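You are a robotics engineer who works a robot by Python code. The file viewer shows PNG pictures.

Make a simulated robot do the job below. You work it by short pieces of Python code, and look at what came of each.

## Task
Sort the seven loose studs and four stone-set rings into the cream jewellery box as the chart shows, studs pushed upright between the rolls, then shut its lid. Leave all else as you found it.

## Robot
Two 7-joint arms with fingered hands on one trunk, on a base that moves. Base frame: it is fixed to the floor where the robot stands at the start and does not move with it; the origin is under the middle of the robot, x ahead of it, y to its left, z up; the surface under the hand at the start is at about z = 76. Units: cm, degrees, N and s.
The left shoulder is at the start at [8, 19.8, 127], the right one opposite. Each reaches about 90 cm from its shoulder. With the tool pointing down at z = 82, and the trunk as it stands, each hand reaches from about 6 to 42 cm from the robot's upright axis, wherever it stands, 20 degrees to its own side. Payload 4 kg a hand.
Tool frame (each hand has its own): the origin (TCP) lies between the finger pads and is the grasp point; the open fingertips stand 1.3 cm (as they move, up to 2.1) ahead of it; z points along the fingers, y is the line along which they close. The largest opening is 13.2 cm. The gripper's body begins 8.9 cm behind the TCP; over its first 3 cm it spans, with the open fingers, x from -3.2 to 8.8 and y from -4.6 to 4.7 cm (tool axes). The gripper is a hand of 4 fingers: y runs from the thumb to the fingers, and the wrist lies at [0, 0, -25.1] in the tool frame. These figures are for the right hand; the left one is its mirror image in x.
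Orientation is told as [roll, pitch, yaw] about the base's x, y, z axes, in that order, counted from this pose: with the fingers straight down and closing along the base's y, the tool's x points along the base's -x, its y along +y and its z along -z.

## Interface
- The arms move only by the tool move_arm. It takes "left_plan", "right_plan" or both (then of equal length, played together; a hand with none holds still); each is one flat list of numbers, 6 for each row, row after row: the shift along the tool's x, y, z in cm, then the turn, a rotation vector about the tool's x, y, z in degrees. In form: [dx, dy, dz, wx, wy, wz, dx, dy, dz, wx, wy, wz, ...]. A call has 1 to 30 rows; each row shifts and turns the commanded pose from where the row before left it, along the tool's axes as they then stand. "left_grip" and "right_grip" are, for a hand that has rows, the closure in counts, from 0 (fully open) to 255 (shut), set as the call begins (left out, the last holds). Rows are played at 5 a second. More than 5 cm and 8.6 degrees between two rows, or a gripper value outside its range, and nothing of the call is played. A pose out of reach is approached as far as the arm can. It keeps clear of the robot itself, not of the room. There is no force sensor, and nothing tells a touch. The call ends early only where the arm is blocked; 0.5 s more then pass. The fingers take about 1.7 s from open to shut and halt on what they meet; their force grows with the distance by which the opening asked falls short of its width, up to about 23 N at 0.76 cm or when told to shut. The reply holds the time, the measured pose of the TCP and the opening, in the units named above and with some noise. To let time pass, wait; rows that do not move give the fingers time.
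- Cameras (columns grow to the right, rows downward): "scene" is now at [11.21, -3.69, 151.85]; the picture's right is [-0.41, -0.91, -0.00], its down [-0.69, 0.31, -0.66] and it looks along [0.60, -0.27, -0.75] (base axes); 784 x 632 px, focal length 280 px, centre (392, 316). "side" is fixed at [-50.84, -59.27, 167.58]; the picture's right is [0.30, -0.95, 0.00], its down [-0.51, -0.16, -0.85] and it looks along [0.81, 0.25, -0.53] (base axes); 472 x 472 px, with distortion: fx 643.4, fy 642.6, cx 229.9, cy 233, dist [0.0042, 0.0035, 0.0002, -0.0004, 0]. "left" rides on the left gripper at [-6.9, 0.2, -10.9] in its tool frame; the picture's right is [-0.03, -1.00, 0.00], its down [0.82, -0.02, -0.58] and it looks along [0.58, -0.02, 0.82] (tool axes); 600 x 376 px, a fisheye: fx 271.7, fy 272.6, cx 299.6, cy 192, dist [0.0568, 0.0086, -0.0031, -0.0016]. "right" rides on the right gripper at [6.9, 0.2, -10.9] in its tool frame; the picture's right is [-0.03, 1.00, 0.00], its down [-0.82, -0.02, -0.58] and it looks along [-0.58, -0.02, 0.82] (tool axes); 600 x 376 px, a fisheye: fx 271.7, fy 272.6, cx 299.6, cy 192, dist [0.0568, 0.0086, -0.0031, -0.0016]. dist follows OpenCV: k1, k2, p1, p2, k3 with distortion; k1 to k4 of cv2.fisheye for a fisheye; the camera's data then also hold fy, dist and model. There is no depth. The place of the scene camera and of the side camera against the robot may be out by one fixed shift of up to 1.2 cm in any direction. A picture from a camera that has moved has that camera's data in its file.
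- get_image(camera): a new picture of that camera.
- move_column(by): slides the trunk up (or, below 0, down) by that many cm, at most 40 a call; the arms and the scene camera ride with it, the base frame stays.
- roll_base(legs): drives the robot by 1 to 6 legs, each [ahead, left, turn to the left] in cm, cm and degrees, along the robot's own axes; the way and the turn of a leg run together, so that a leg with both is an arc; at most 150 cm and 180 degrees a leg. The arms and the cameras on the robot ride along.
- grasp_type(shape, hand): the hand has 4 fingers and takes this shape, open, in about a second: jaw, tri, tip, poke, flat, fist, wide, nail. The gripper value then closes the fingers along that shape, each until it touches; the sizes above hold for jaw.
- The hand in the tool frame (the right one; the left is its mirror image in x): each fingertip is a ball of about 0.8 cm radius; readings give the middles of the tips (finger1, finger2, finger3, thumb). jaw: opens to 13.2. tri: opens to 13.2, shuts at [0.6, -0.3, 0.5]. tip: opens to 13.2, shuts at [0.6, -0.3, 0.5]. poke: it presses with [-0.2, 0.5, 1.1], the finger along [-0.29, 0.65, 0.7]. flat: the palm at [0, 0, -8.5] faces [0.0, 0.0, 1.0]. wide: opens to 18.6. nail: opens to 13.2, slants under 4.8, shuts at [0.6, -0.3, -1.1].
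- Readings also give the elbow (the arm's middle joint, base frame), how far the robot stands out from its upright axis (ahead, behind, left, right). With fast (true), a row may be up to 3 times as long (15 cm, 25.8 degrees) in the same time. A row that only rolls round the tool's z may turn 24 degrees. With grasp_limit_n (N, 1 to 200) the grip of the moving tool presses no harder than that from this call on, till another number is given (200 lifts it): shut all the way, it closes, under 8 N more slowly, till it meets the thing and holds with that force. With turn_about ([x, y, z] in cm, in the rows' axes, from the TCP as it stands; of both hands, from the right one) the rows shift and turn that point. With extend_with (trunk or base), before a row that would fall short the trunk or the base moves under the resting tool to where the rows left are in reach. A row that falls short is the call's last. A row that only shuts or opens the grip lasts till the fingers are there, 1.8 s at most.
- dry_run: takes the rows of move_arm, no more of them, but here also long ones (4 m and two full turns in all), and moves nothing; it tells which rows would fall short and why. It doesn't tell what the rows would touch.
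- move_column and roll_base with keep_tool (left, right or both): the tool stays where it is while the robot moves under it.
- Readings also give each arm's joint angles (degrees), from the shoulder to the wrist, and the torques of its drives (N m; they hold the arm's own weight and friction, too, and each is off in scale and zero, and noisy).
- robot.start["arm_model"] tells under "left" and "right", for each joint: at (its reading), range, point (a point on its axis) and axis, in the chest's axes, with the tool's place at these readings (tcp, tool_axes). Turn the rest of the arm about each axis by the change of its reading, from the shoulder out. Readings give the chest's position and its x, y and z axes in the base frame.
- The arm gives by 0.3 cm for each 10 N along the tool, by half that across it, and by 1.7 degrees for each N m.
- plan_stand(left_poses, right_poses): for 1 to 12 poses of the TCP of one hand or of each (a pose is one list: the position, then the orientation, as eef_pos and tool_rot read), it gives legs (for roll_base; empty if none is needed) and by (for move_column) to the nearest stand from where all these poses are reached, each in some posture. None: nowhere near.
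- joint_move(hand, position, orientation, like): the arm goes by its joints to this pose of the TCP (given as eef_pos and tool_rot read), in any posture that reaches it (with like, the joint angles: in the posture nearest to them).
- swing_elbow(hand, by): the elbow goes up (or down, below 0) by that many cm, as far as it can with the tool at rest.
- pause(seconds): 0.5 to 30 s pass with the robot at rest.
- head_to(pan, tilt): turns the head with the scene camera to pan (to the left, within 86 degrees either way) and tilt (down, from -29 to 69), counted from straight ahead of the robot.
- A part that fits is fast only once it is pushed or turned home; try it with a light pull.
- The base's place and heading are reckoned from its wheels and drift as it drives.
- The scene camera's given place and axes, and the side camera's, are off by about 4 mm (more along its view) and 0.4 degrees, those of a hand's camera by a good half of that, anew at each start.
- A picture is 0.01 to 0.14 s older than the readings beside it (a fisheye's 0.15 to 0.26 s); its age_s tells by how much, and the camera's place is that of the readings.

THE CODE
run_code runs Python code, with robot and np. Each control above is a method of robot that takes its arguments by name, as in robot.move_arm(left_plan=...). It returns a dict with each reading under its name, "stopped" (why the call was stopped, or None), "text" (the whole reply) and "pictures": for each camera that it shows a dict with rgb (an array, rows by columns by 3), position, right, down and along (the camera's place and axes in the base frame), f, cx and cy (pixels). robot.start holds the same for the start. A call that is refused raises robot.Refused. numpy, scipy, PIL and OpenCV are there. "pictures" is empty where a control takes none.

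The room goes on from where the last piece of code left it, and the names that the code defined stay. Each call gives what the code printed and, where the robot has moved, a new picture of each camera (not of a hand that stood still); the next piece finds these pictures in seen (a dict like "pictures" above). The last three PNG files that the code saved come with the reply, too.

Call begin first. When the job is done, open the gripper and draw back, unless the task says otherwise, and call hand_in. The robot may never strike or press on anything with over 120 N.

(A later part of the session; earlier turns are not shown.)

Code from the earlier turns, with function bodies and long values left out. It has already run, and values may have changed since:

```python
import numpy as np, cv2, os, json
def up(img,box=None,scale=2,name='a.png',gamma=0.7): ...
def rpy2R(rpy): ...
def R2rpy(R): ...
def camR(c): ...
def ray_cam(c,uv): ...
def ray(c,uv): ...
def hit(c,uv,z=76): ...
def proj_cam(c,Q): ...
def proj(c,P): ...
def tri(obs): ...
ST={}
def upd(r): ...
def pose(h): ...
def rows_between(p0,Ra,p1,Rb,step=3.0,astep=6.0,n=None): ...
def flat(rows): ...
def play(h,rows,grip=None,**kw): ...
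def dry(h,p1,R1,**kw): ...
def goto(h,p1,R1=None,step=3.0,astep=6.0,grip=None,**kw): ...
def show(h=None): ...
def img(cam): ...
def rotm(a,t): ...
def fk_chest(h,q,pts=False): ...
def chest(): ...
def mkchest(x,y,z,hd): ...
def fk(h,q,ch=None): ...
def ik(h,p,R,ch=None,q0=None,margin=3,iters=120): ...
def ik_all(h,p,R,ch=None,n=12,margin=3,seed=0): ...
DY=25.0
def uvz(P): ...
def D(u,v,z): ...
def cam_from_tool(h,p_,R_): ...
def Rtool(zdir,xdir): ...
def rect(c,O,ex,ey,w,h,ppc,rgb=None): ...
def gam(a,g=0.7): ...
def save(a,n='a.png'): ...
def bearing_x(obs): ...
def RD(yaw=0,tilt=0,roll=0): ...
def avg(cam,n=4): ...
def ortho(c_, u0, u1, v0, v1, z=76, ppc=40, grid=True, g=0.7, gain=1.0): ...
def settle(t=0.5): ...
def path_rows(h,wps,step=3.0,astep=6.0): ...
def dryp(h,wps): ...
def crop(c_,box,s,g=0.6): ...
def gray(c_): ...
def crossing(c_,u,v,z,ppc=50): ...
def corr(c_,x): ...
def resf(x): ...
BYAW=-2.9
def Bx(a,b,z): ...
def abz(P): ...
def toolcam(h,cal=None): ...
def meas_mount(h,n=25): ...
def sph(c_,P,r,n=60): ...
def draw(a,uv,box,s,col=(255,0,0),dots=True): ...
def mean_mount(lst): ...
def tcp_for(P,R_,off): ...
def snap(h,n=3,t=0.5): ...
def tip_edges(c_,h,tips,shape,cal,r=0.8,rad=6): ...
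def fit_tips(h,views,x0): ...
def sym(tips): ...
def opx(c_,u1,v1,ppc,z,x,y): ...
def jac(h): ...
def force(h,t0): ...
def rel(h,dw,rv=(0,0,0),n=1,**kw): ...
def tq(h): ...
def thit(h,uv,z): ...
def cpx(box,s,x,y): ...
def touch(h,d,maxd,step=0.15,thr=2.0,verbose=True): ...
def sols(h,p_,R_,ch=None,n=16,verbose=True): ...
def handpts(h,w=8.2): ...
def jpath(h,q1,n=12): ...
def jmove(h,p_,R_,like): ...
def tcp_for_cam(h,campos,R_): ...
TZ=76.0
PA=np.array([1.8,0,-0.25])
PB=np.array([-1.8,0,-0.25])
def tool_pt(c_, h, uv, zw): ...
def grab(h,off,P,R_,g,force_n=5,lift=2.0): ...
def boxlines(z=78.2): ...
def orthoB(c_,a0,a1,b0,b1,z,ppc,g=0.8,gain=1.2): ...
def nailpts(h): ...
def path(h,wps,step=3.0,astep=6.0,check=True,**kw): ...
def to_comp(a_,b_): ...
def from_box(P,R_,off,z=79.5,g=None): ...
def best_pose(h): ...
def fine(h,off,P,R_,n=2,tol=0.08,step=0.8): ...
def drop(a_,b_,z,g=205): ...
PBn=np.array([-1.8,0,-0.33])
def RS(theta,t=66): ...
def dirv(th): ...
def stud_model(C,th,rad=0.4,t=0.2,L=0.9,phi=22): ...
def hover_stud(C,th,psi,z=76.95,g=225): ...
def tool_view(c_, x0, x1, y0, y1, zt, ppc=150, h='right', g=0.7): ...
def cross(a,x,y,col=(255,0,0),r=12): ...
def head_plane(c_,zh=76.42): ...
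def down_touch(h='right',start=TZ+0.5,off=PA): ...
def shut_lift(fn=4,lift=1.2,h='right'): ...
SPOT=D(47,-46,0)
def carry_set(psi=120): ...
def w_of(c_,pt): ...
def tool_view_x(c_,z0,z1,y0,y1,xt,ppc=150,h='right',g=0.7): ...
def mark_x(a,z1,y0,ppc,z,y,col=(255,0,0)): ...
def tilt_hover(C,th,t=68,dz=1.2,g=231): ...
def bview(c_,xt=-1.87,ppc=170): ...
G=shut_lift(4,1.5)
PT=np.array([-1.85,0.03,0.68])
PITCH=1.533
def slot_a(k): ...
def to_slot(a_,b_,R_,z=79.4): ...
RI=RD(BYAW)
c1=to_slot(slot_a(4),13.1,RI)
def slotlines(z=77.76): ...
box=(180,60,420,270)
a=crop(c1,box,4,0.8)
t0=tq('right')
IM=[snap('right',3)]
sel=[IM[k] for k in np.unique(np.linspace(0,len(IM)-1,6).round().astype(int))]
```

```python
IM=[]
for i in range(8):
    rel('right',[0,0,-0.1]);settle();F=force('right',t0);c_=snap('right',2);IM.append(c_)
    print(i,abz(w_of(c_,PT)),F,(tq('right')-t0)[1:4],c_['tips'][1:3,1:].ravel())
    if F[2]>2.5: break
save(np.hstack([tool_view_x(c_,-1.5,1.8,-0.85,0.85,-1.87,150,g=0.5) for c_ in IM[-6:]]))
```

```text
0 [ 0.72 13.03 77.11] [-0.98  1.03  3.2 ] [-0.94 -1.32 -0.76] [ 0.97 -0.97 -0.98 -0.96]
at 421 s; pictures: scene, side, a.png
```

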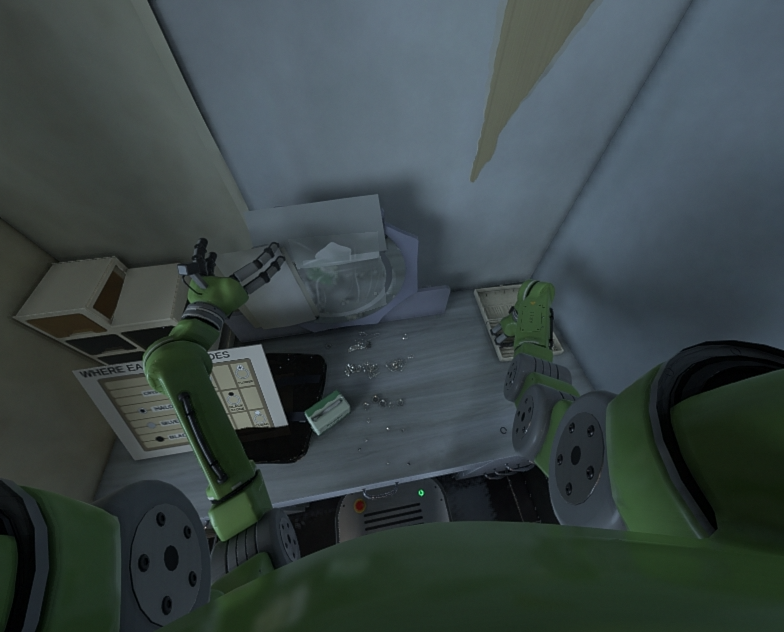

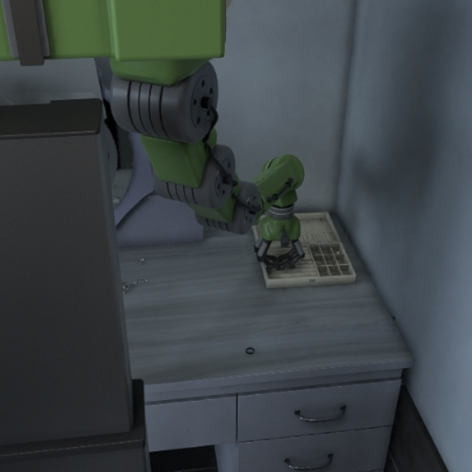

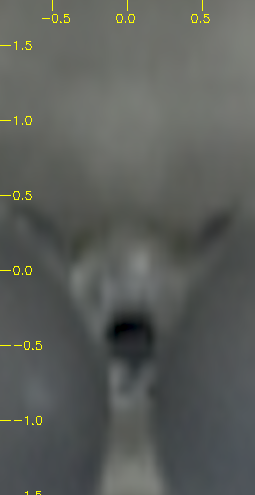

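```python
play('right',[[0]*6],grip=234);settle(1.0);ca=snap('right',3);print(force('right',t0))
rel('right',[0,0,1.0],n=4);cb=snap('right',4)
Rv=RD(BYAW,0)
path('right',[(Bx(2,12,81),Rv),(Bx(5.5,11,80.5),Rv)],grip=190);cc=snap('right',5)
print(abz(cc['position']))
save(np.hstack([tool_view_x(ca,-1.5,1.8,-1,1,-1.87,180,g=0.6)[:594],tool_view_x(cb,-0.5,2.8,-1,1,-1.87,180,g=0.6)[:594],orthoB(cc,-1.2,2.76,10.5,15.5,78.1,150)[:594]]))
```

```text
[-0.46  0.66  2.  ]
[-1.19 11.52 91.52]
at 427 s; pictures: scene, right, side, a.png
```

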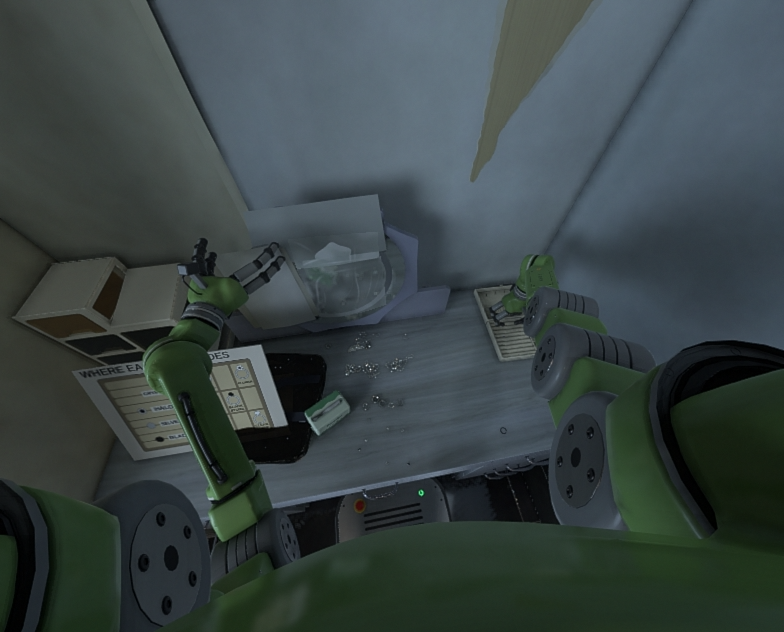

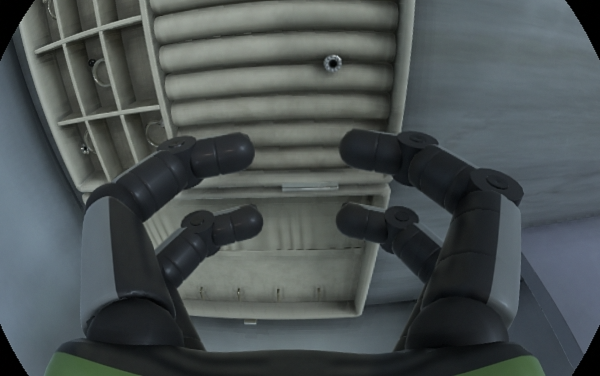

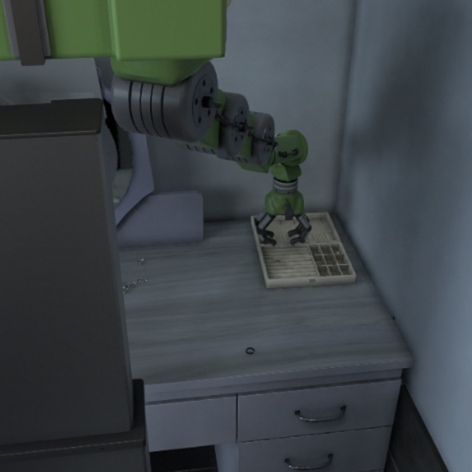

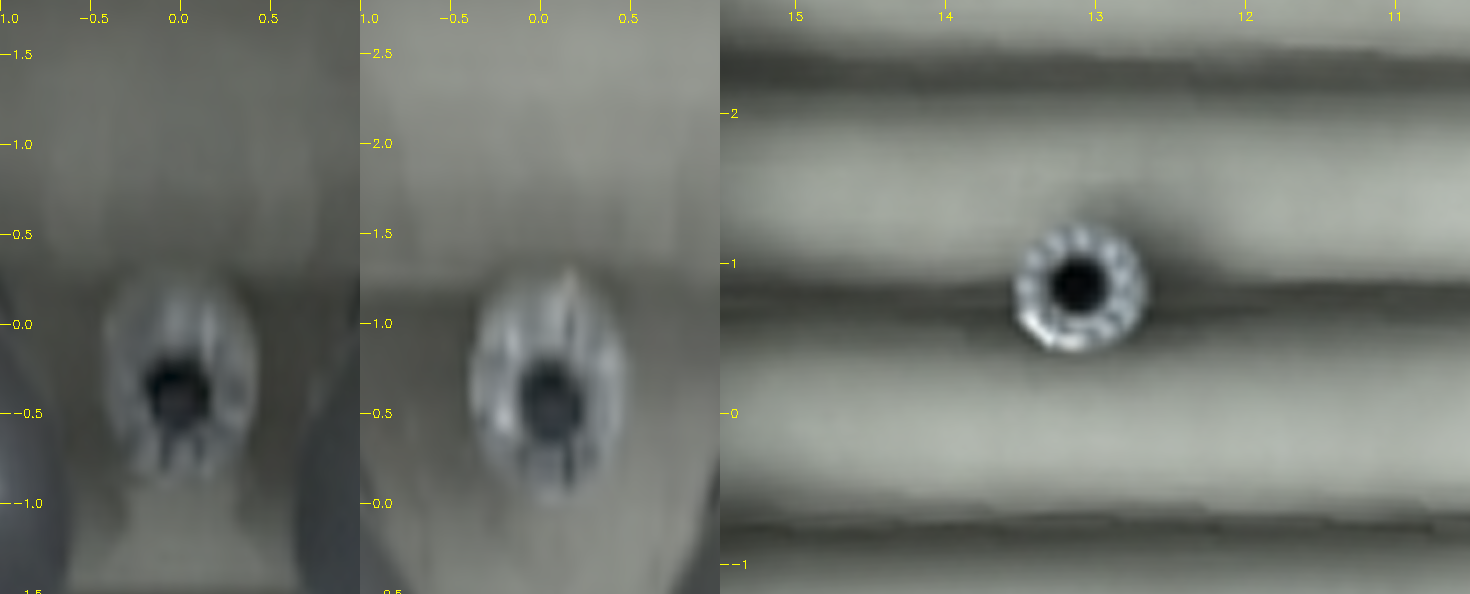

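```python
PN=np.array([-1.8,0,-0.33])
def press(a_,b_,R_=None,z0=78.75,fmax=5,step=0.07,verbose=True):
    R_=RI if R_ is None else R_
    path('right',[(tcp_for(Bx(a_,b_,80.3),R_,PN),R_)],grip=250,grasp_limit_n=4);settle(0.5)
    print('press at',abz(fine('right',PN,Bx(a_,b_,z0),R_)))
    rel('right',[0,0,-step]);settle();t0=tq('right');log=[]
    for i in range(16):
        rel('right',[0,0,-step]);settle();F=force('right',t0);p_,Rm=best_pose('right');log.append(((p_+Rm@PN)[2],F[2]))
        if F[2]>fmax: break
    print(' '.join('%.2f:%.1f'%x for x in log),ST['right_fingertips'][1:3])
    rel('right',[0,0,1.5],n=4)
press(0.8,13.1)
path('right',[(Bx(2,12,81),RI),(Bx(4.5,11,80.5),RI)],grip=190);cd=snap('right',5)
Rv=RD(-90+BYAW,35)
path('right',[(Bx(1,11,83),RD(-45,15)),(Bx(0.8,10,81.5),Rv)]);ce=snap('right',5);print(abz(ce['position']))
save(np.hstack([orthoB(cd,-1.2,2.76,10.5,15.5,78.1,150),orthoB(ce,-1.2,2.76,10.5,15.5,78.1,150)]))
```

```text
press at [ 0.73 13.11 78.8 ]
78.69:-0.8 78.60:-0.9 78.60:-0.9 78.60:-0.9 78.57:-1.0 78.35:-0.8 78.33:0.2 78.26:-0.5 78.31:-0.9 78.20:-0.5 78.20:-0.7 78.19:1.8 78.08:3.9 78.12:6.8 [[-1.75, 0.87, -0.98], [-1.82, -0.96, -1.15]]
[ 1.04 21.85 86.84]
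at 454 s; pictures: scene, right, left, side, a.png
```

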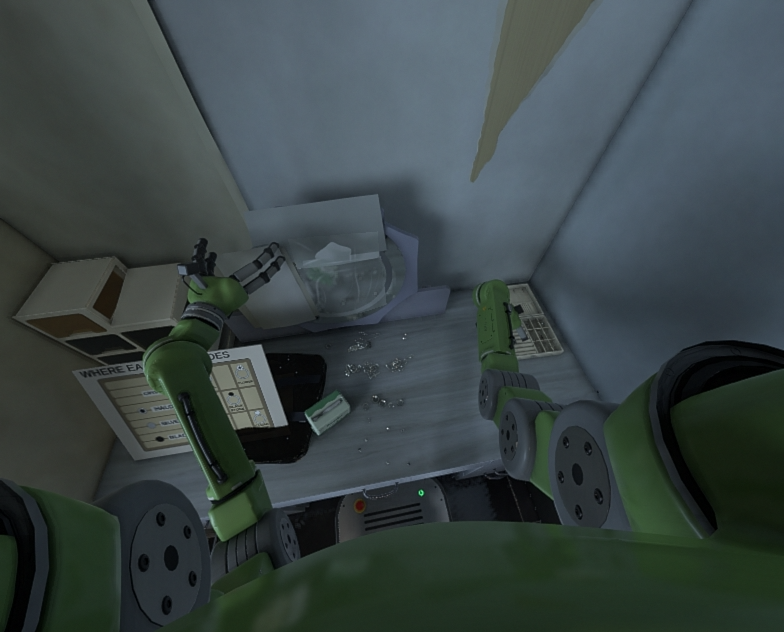

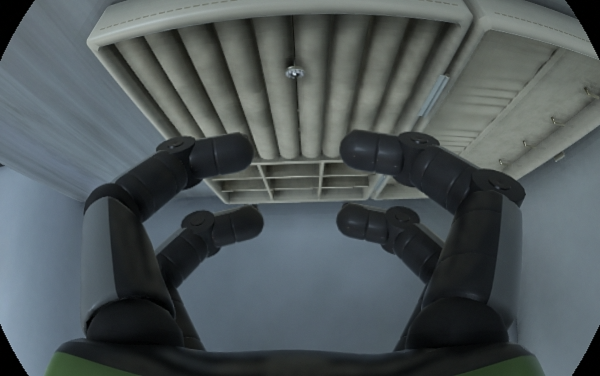

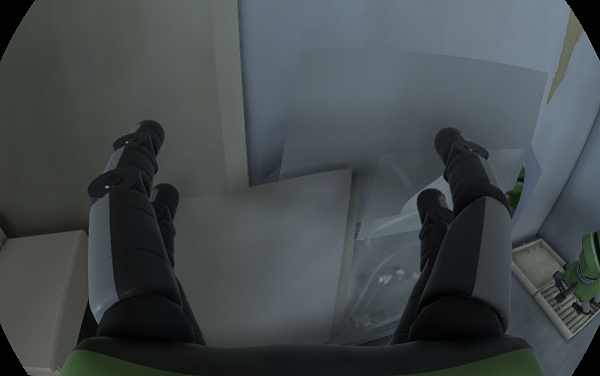

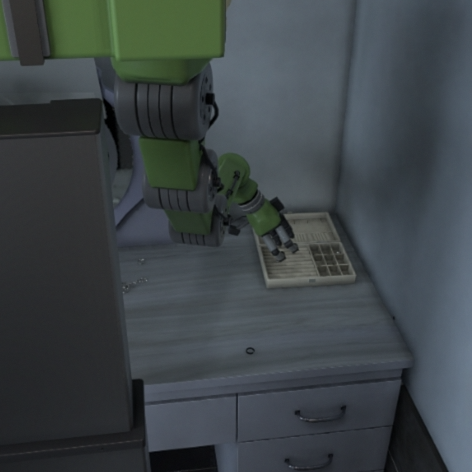

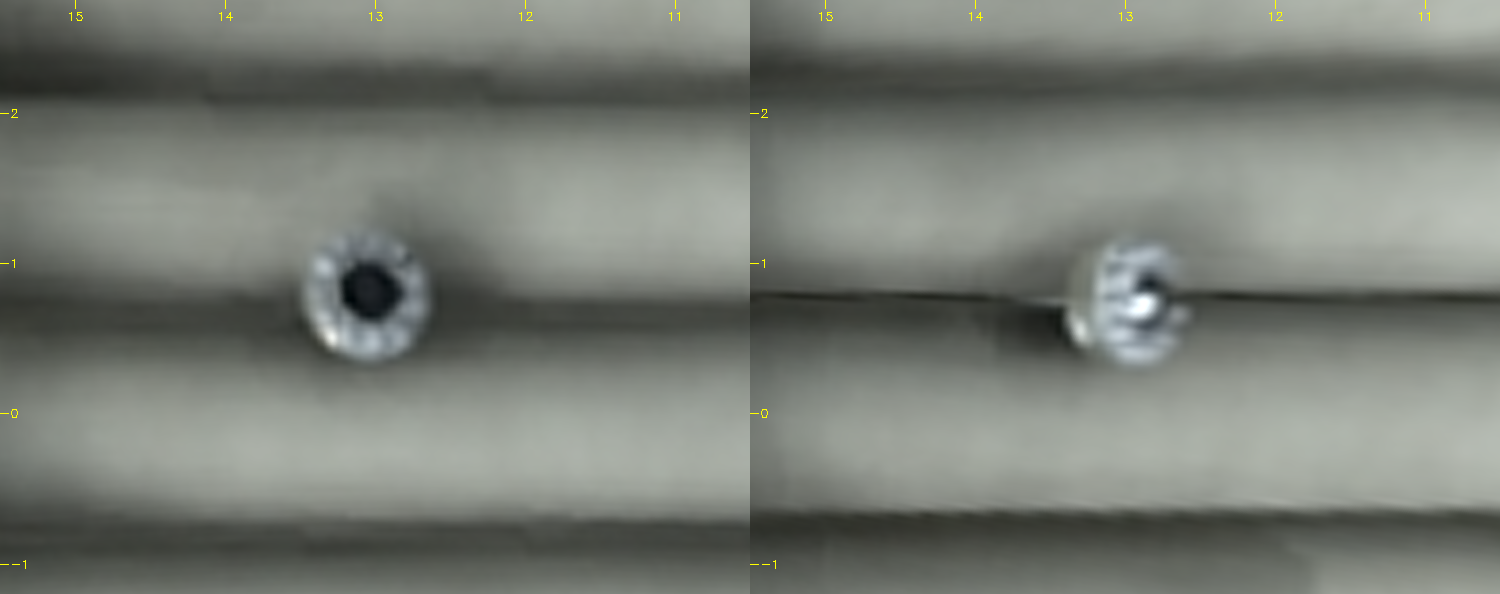

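```python
def leave_box(psi):
    p0,R0_=pose('right');y0=R2rpy(R0_)[2]-DY;y0=(y0+180)%360-180
    ys=np.linspace(y0,psi,4)
    path('right',[(np.r_[p0[:2],84],None),(D(46,-50,84),RD(ys[1])),(D(42,-35,82),RD(ys[2])),(D(36,-24,81.5),RD(ys[3]))],step=2.5,astep=8)
def hv(c_):
    zt=head_plane(c_);a=tool_view(c_,-0.2,3.8,-3,3,zt);cross(a,450,(3.8-1.62)*150);return a
leave_box(150)
c1=hover_stud(D(31.5,-20.95,76.43),31,211)
save(hv(c1));show('right')
```

```text
right [36.46, -6.99, 76.65] [-0.2, 0.1, -124.2] w 1.58 q [-33.2, -37.6, 34.8, 89.5, 147.2, 104.8, -120.9] elb [20.42, -32.86, 107.23]
at 467 s; pictures: scene, right, side, a.png
```

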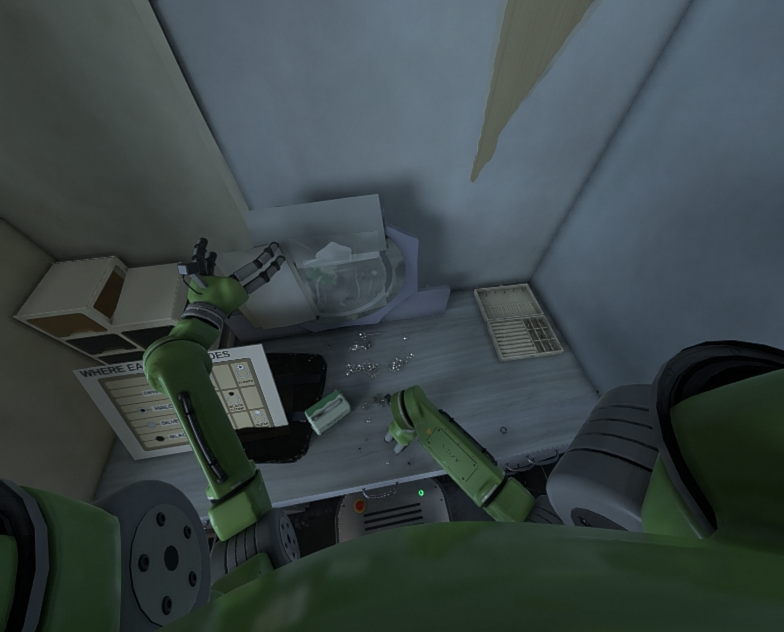

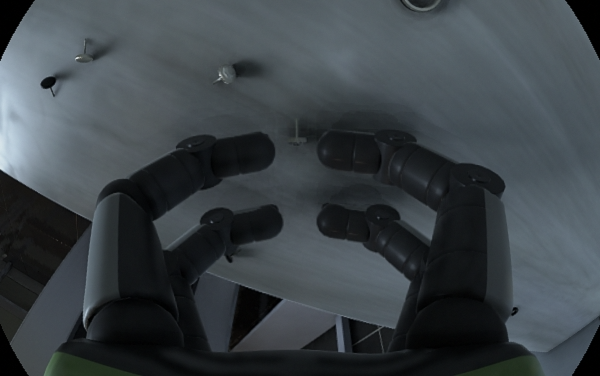

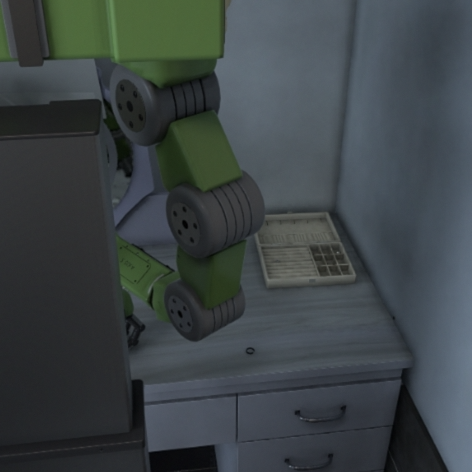

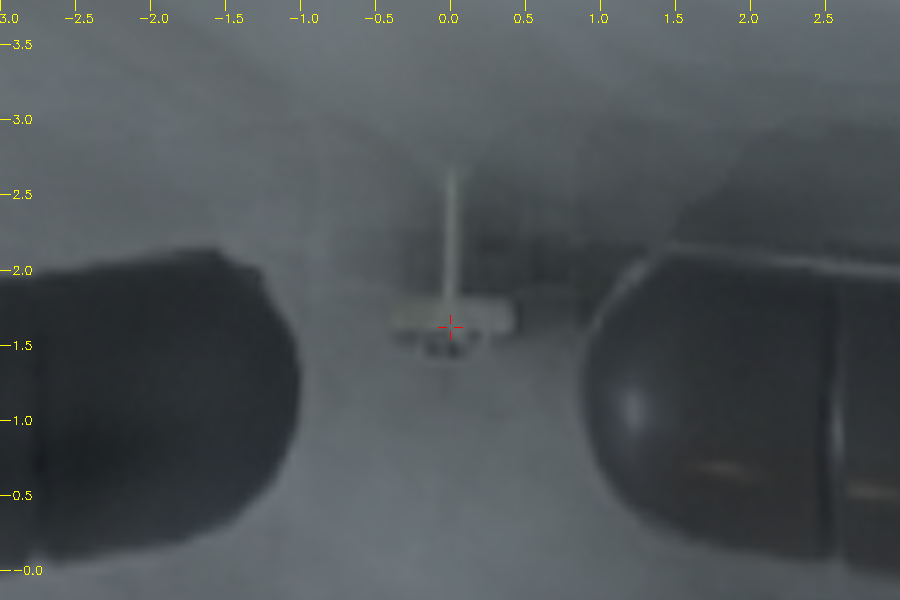

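```python
def pick_and_set(psi=120):
    f,t0=down_touch();G1=shut_lift()
    tp=G1[2]['tips'];gap=tp[0,1]-tp[3,1]
    if gap<1.45:
        print('NOT HELD',gap);save(np.hstack([tool_view(c_,0.3,3.5,-1.6,1.6,-0.68) for c_ in G1]));return G1,None
    G2=carry_set(psi)
    save(np.hstack([tool_view(c_,0.3,3.5,-1.1,1.1,-0.68) for c_ in (G1[0],G1[2],G2[0])]+[tool_view(G2[2],0.3,3.5,-1.6,1.6,head_plane(G2[2]))]))
    return G1,G2
G1,G2=pick_and_set()
```

```text
touch 76.20:0.9 75.93:0.9 75.84:0.0 75.78:0.5 75.65:0.6 75.76:2.8
shut [[1.82, 0.95, -1.12], [-1.78, 0.59, -1.17], [-1.76, -0.73, -1.27], [1.78, -0.96, -1.09]]
lifted [[1.82, 0.49, -1.2], [-1.82, 0.56, -1.11], [-1.8, -0.59, -1.14], [1.77, -0.7, -1.19]]
NOT HELD 1.19
at 480 s; pictures: scene, right, side, a.png
```

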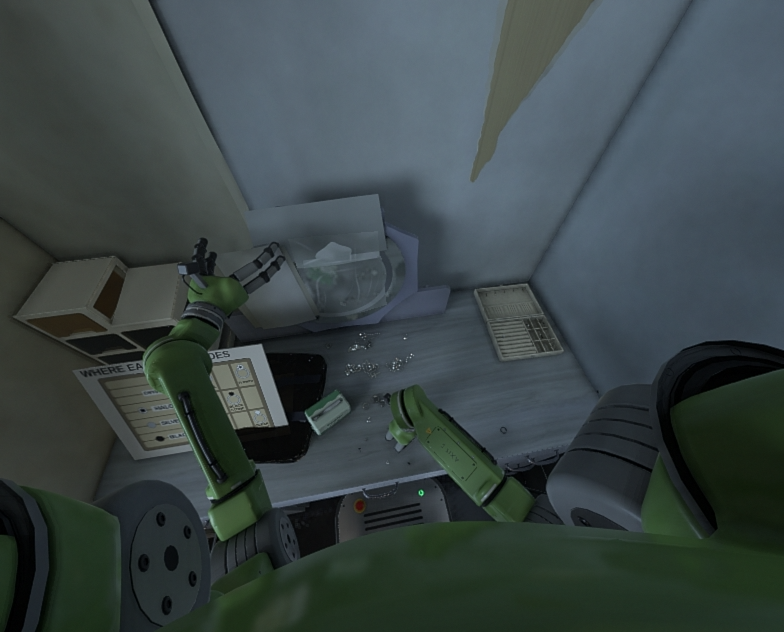

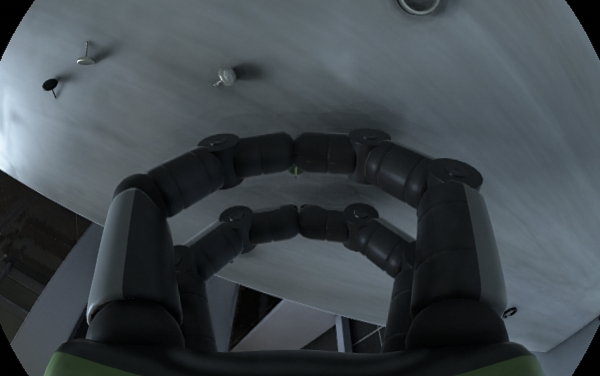

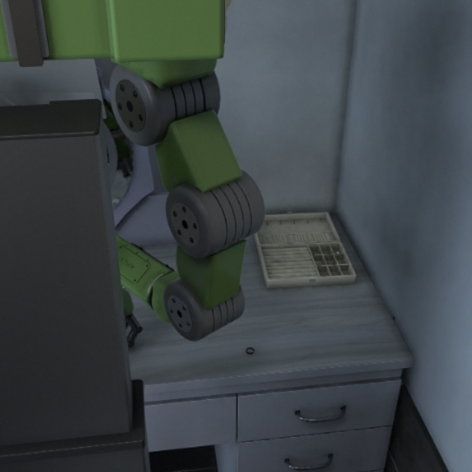

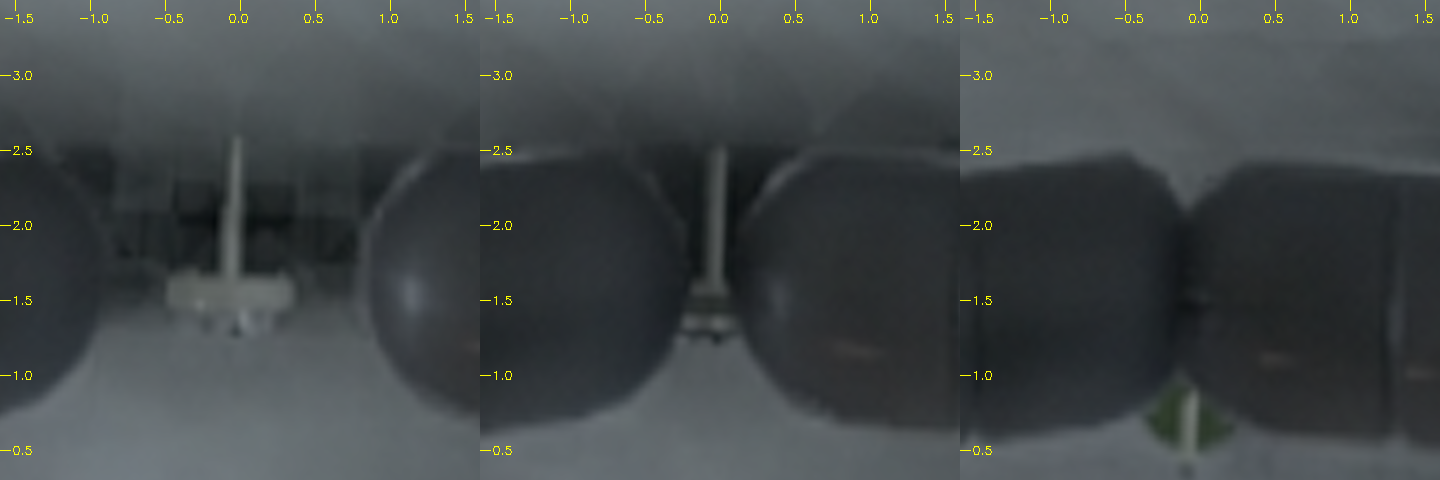

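```python
rel('right',[0,0,1.5],n=3);play('right',[[0]*6],grip=190)
ca=snap('right',5)
R_=RD(130,10)
path('right',[(tcp_for(D(29.5,-21,79.5),R_,PA),R_)]);cb=snap('right',5)
save(np.hstack([ortho(c_,27,33,-25,-19,76.15,110) for c_ in (ca,cb)]));print(uvz(ca['position']),uvz(cb['position']))
```

```text
[ 35.99 -18.65  89.09] [ 33.32 -26.01  88.91]
at 486 s; pictures: scene, right, side, a.png
```

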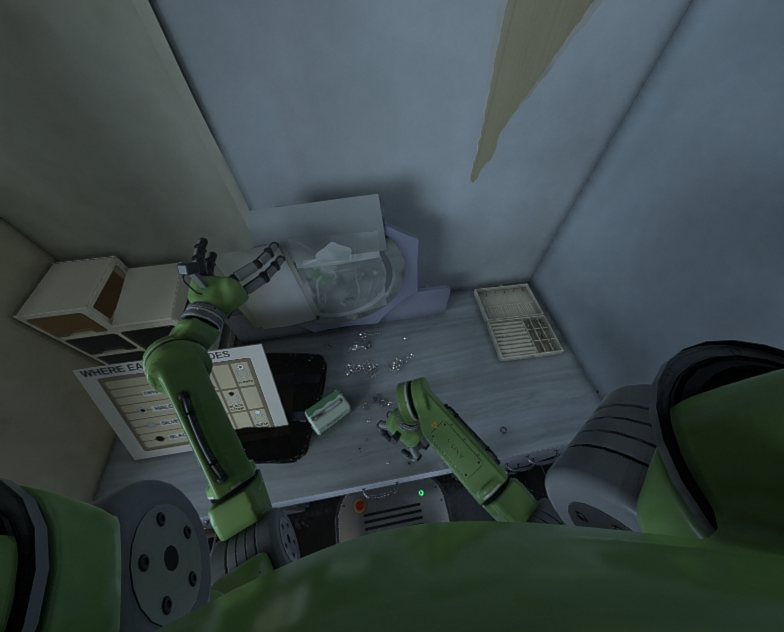

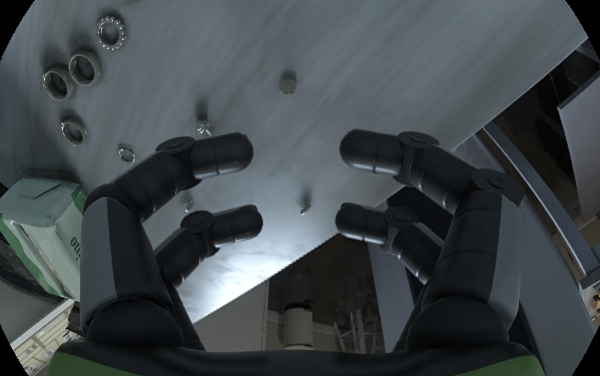

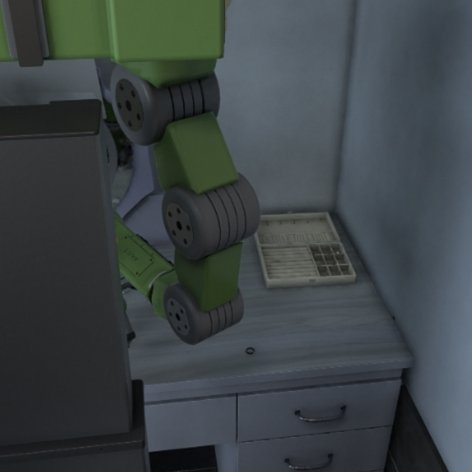

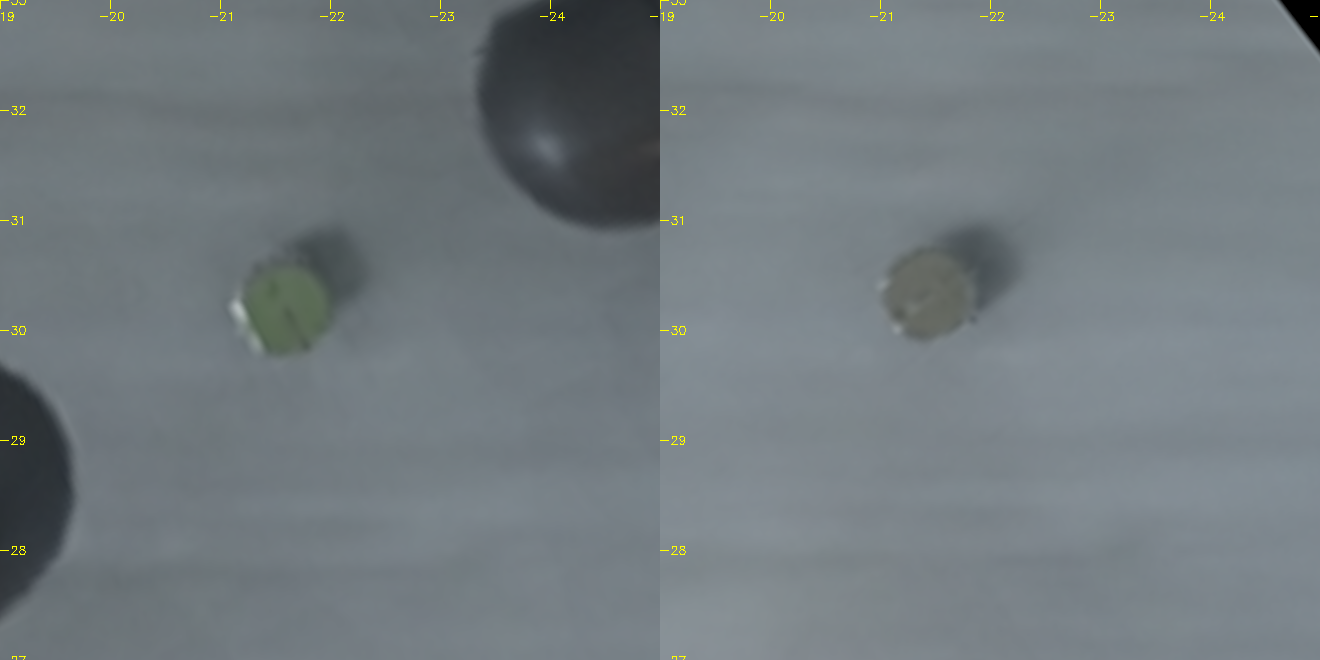

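```python
R_=RD(120);C=D(30.33,-21.48,76.2)
path('right',[(tcp_for(C+[0,0,3.5],R_,PB),R_)],grip=222)
print(uvz(fine('right',PB,np.r_[C[:2],77.2],R_)))
f,t0=down_touch(off=PB)
ca=snap('right',4);a=tool_view(ca,-3.4,-0.2,-1.6,1.6,-0.6,200);cross(a,320,320);save(a)
```

```text
[ 30.39 -21.45  77.19]
touch 75.91:-0.3 75.91:1.5
at 494 s; pictures: scene, right, side, a.png
```

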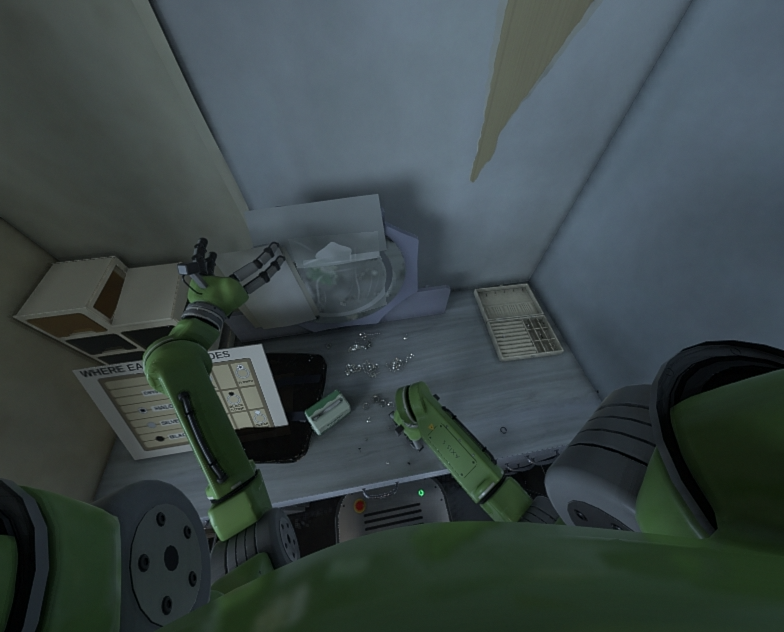

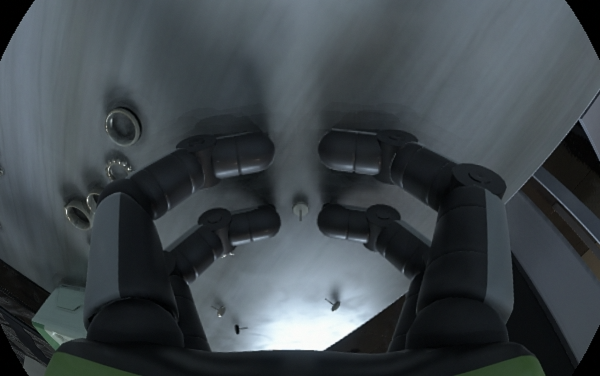

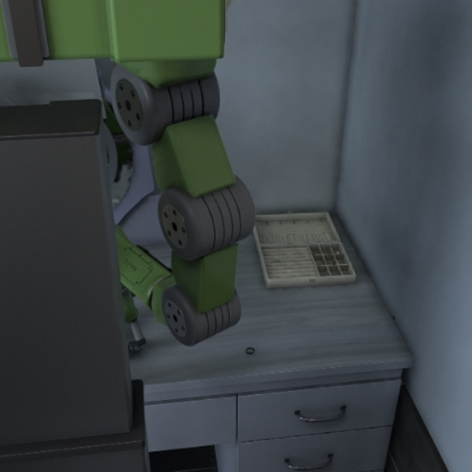

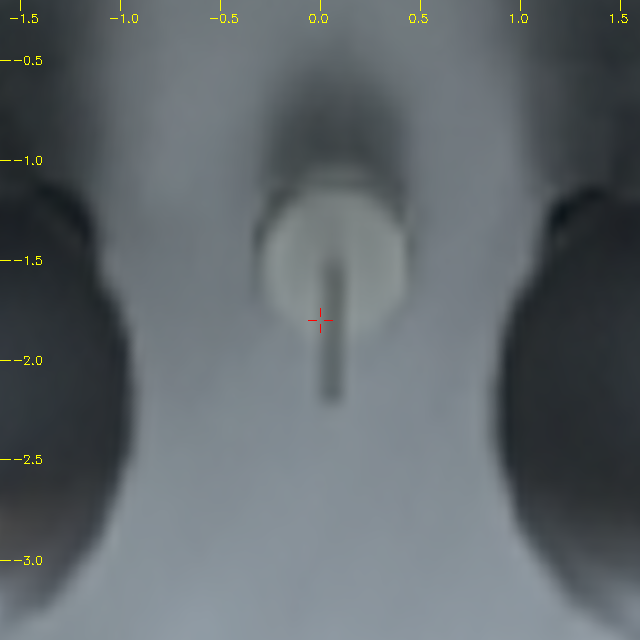

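```python
def down_touch(h='right',start=TZ+0.45,off=PA,thr=2.3):
    p_,R_=best_pose(h);rel(h,[0,0,start-(p_+R_@off)[2]],n=2);settle()
    f,t0=touch(h,[0,0,-1],1.2,0.08,thr);return f,t0
def nudge(dx,dy,up=0.25,dirs=None):
    Rn=pose('right')[1]
    ex,ey=(Rn[:,0],Rn[:,1]) if dirs is None else dirs
    d=dx*ex+dy*ey;d[2]=0
    play('right',[list(Rn.T@np.array(v))+[0,0,0] for v in ([0,0,up],[0,0,0],d,[0,0,0],[0,0,0],[0,0,-up])]);settle()
rel('right',[0,0,0.5]);rel('right',0.12*pose('right')[1][:,0]+0.05*pose('right')[1][:,1])
f,t0=down_touch(off=PB)
ca=snap('right',4);a=tool_view(ca,-3.4,-0.2,-1.6,1.6,-0.6,200);cross(a,320,320);save(a)
```

```text
touch 76.02:1.0 76.02:0.5 75.97:0.5 75.97:0.7 75.84:0.9 75.81:-0.2 75.73:1.3 75.70:4.7
at 505 s; pictures: scene, side, a.png
```

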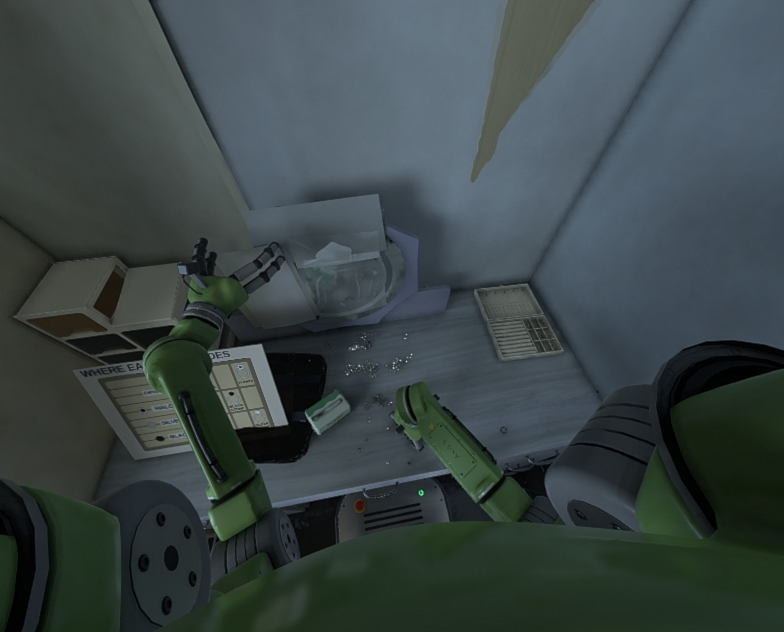

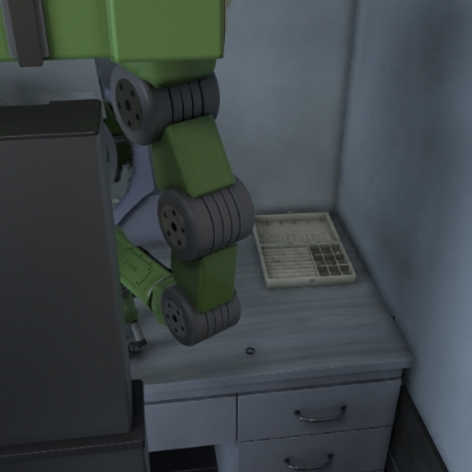

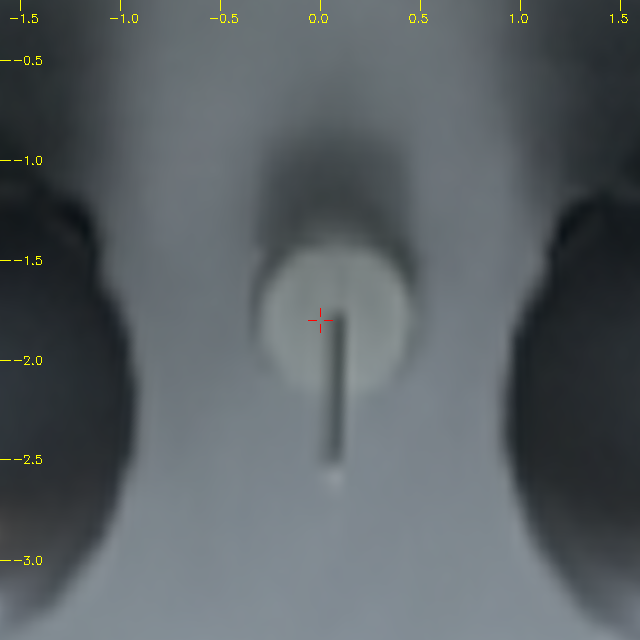

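```python
rel('right',[0,0,0.05])
G=shut_lift(4,1.2)
save(np.hstack([tool_view(c_,-3.4,-0.2,-1.6,1.6,-0.6,150) for c_ in G]))
```

```text
shut [[1.83, 0.45, -1.16], [-1.85, 0.89, -1.0], [-1.83, -0.91, -1.03], [1.82, -0.65, -1.12]]
lifted [[1.83, 0.45, -1.16], [-1.85, 0.89, -1.0], [-1.83, -0.91, -1.03], [1.82, -0.65, -1.12]]
at 510 s; pictures: scene, right, side, a.png
```

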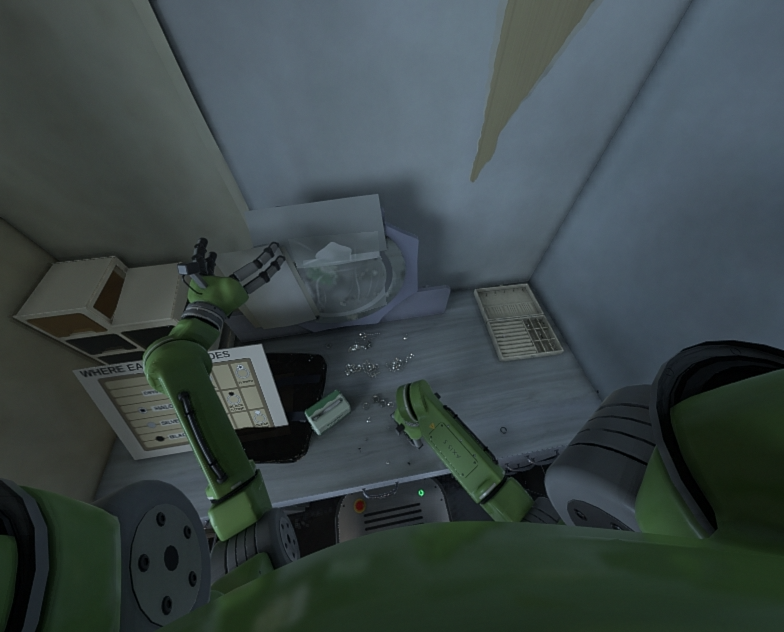

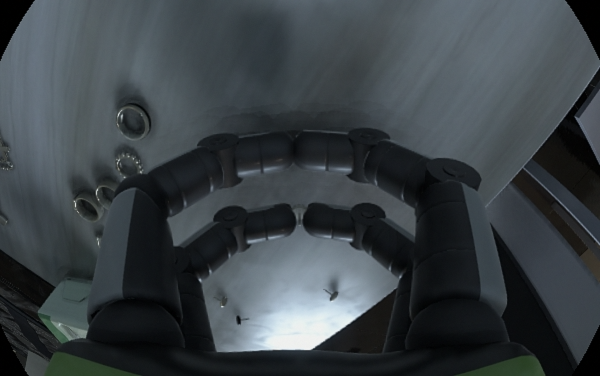

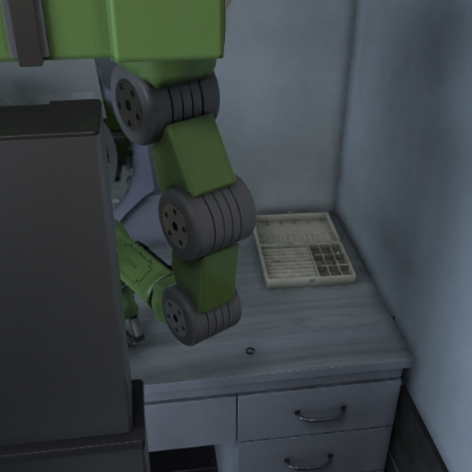

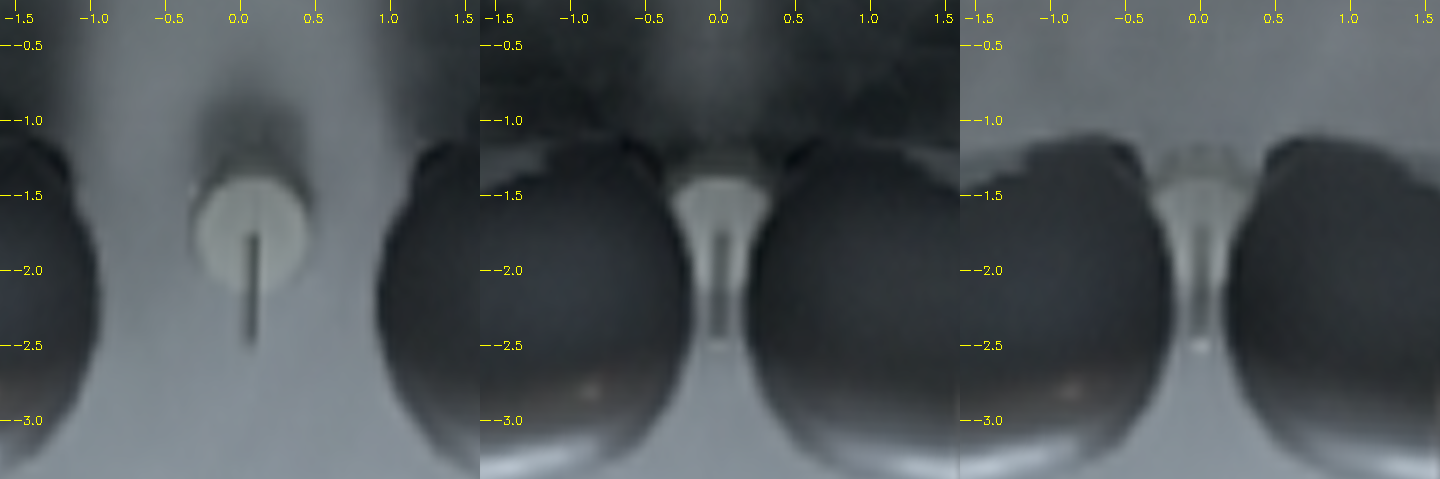

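```python
R_=RS(-60,74);C=SPOT+[0,0,76.5]
p0=pose('right')[0]
path('right',[(np.r_[p0[:2],80],None),(D(39,-30,81),RD(120)),(D(46,-44,82),RD(120)),(tcp_for(C+[0,0,6],R_,PBn),R_),(tcp_for(C+[0,0,2],R_,PBn),R_)],step=2,astep=5);settle()
f,t0=touch('right',[0,0,-1],2.2,0.15,2.3);print(uvz(best_pose('right')[0]+R_@PBn),tq('right')-t0)
ca=snap('right',3);rel('right',[0,0,0.1])
play('right',[[0]*6],grip=225);settle(1.0);cb=snap('right',3)
rel('right',[0,0,2],n=4);cc=snap('right',4)
save(np.hstack([bview(ca,ppc=150),bview(cb,ppc=150),ortho(cc,45.25,48.75,-48,-44,76.4,150)]))
```

```text
touch 79.99:0.1 79.94:-0.3 79.51:0.2 79.56:0.6 79.44:0.1 79.24:0.5 79.03:-0.1 78.83:-0.1 78.73:-0.0 78.64:0.1 78.63:-0.2 78.35:-0.3 78.27:2.2 78.23:5.6
[ 46.97 -45.86  76.56] [-0.51 -0.82 -1.28 -1.    0.93 -0.5   0.06]
at 539 s; pictures: scene, right, left, side, a.png
```

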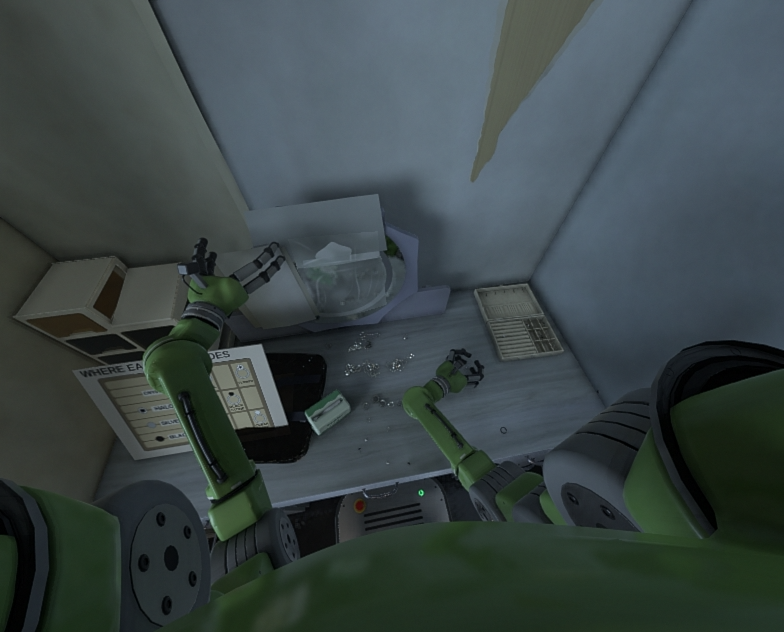

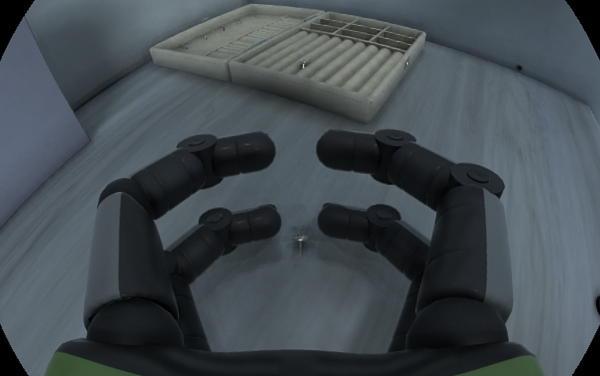

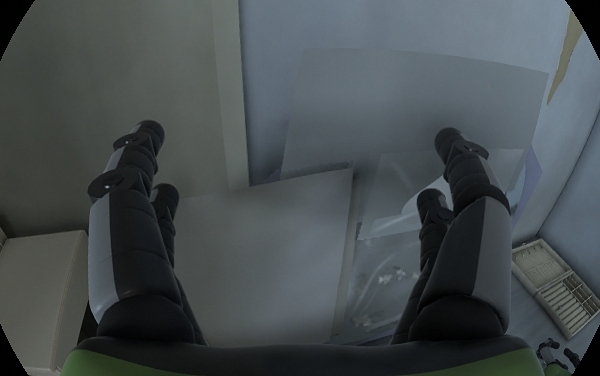

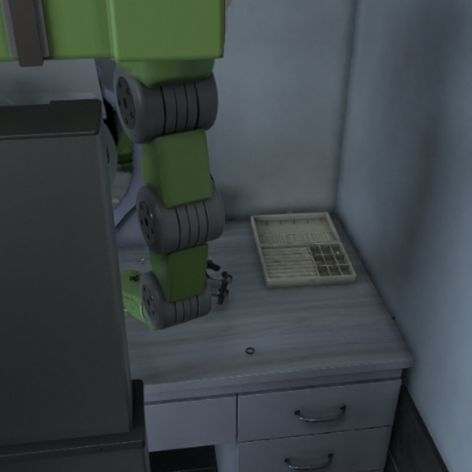

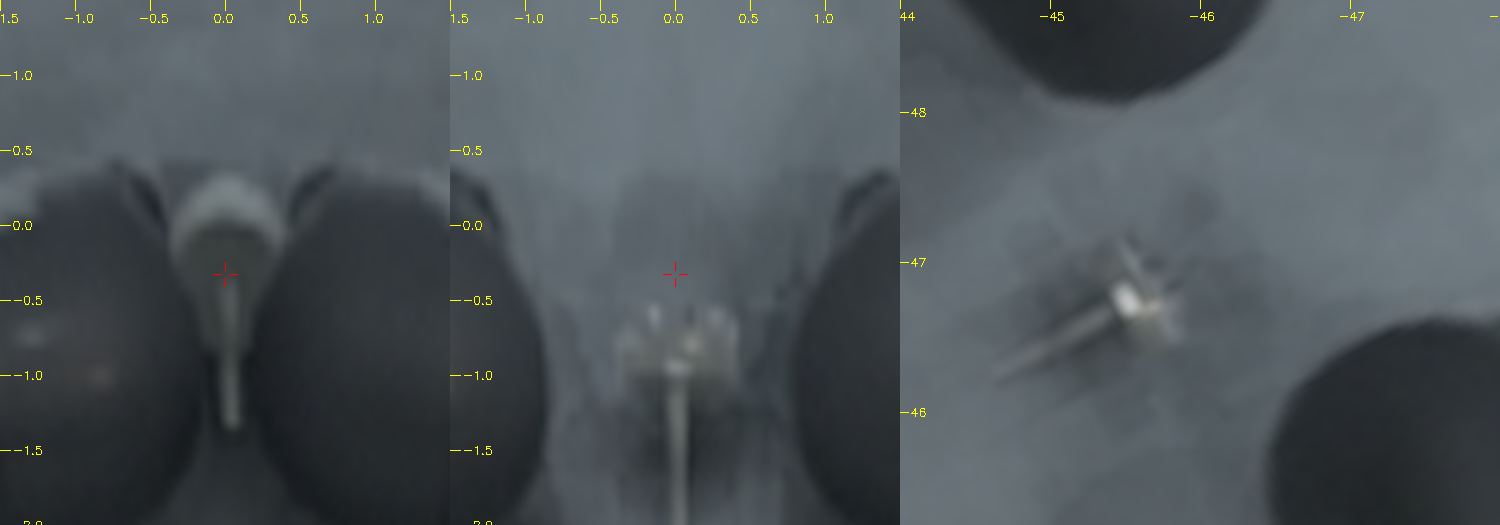

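```python
def av(c_,ppc=220):
    a=tool_view(c_,0.5,3.2,-1.5,1.5,-0.68,ppc,g=0.6);cross(a,1.5*ppc,(3.2-1.72)*ppc);return a
p0=pose('right')[0]
path('right',[(np.r_[p0[:2],82],None),(D(47,-45,82),RD(120)),(D(47,-45,82),RD(30)),(D(47,-45,82),RD(-60))],astep=8)
c1=hover_stud(D(46.75,-45.6,76.43),120,-60)
f,t0=down_touch();c2=snap('right',4)
save(np.hstack([hv(c1)[:594],av(c2)[:594]]))
```

```text
touch 76.11:0.1 76.02:1.1 75.99:0.5 75.88:0.4 75.86:-0.8 75.67:1.0 75.66:0.3 75.67:2.6
at 561 s; pictures: scene, right, left, side, a.png
```

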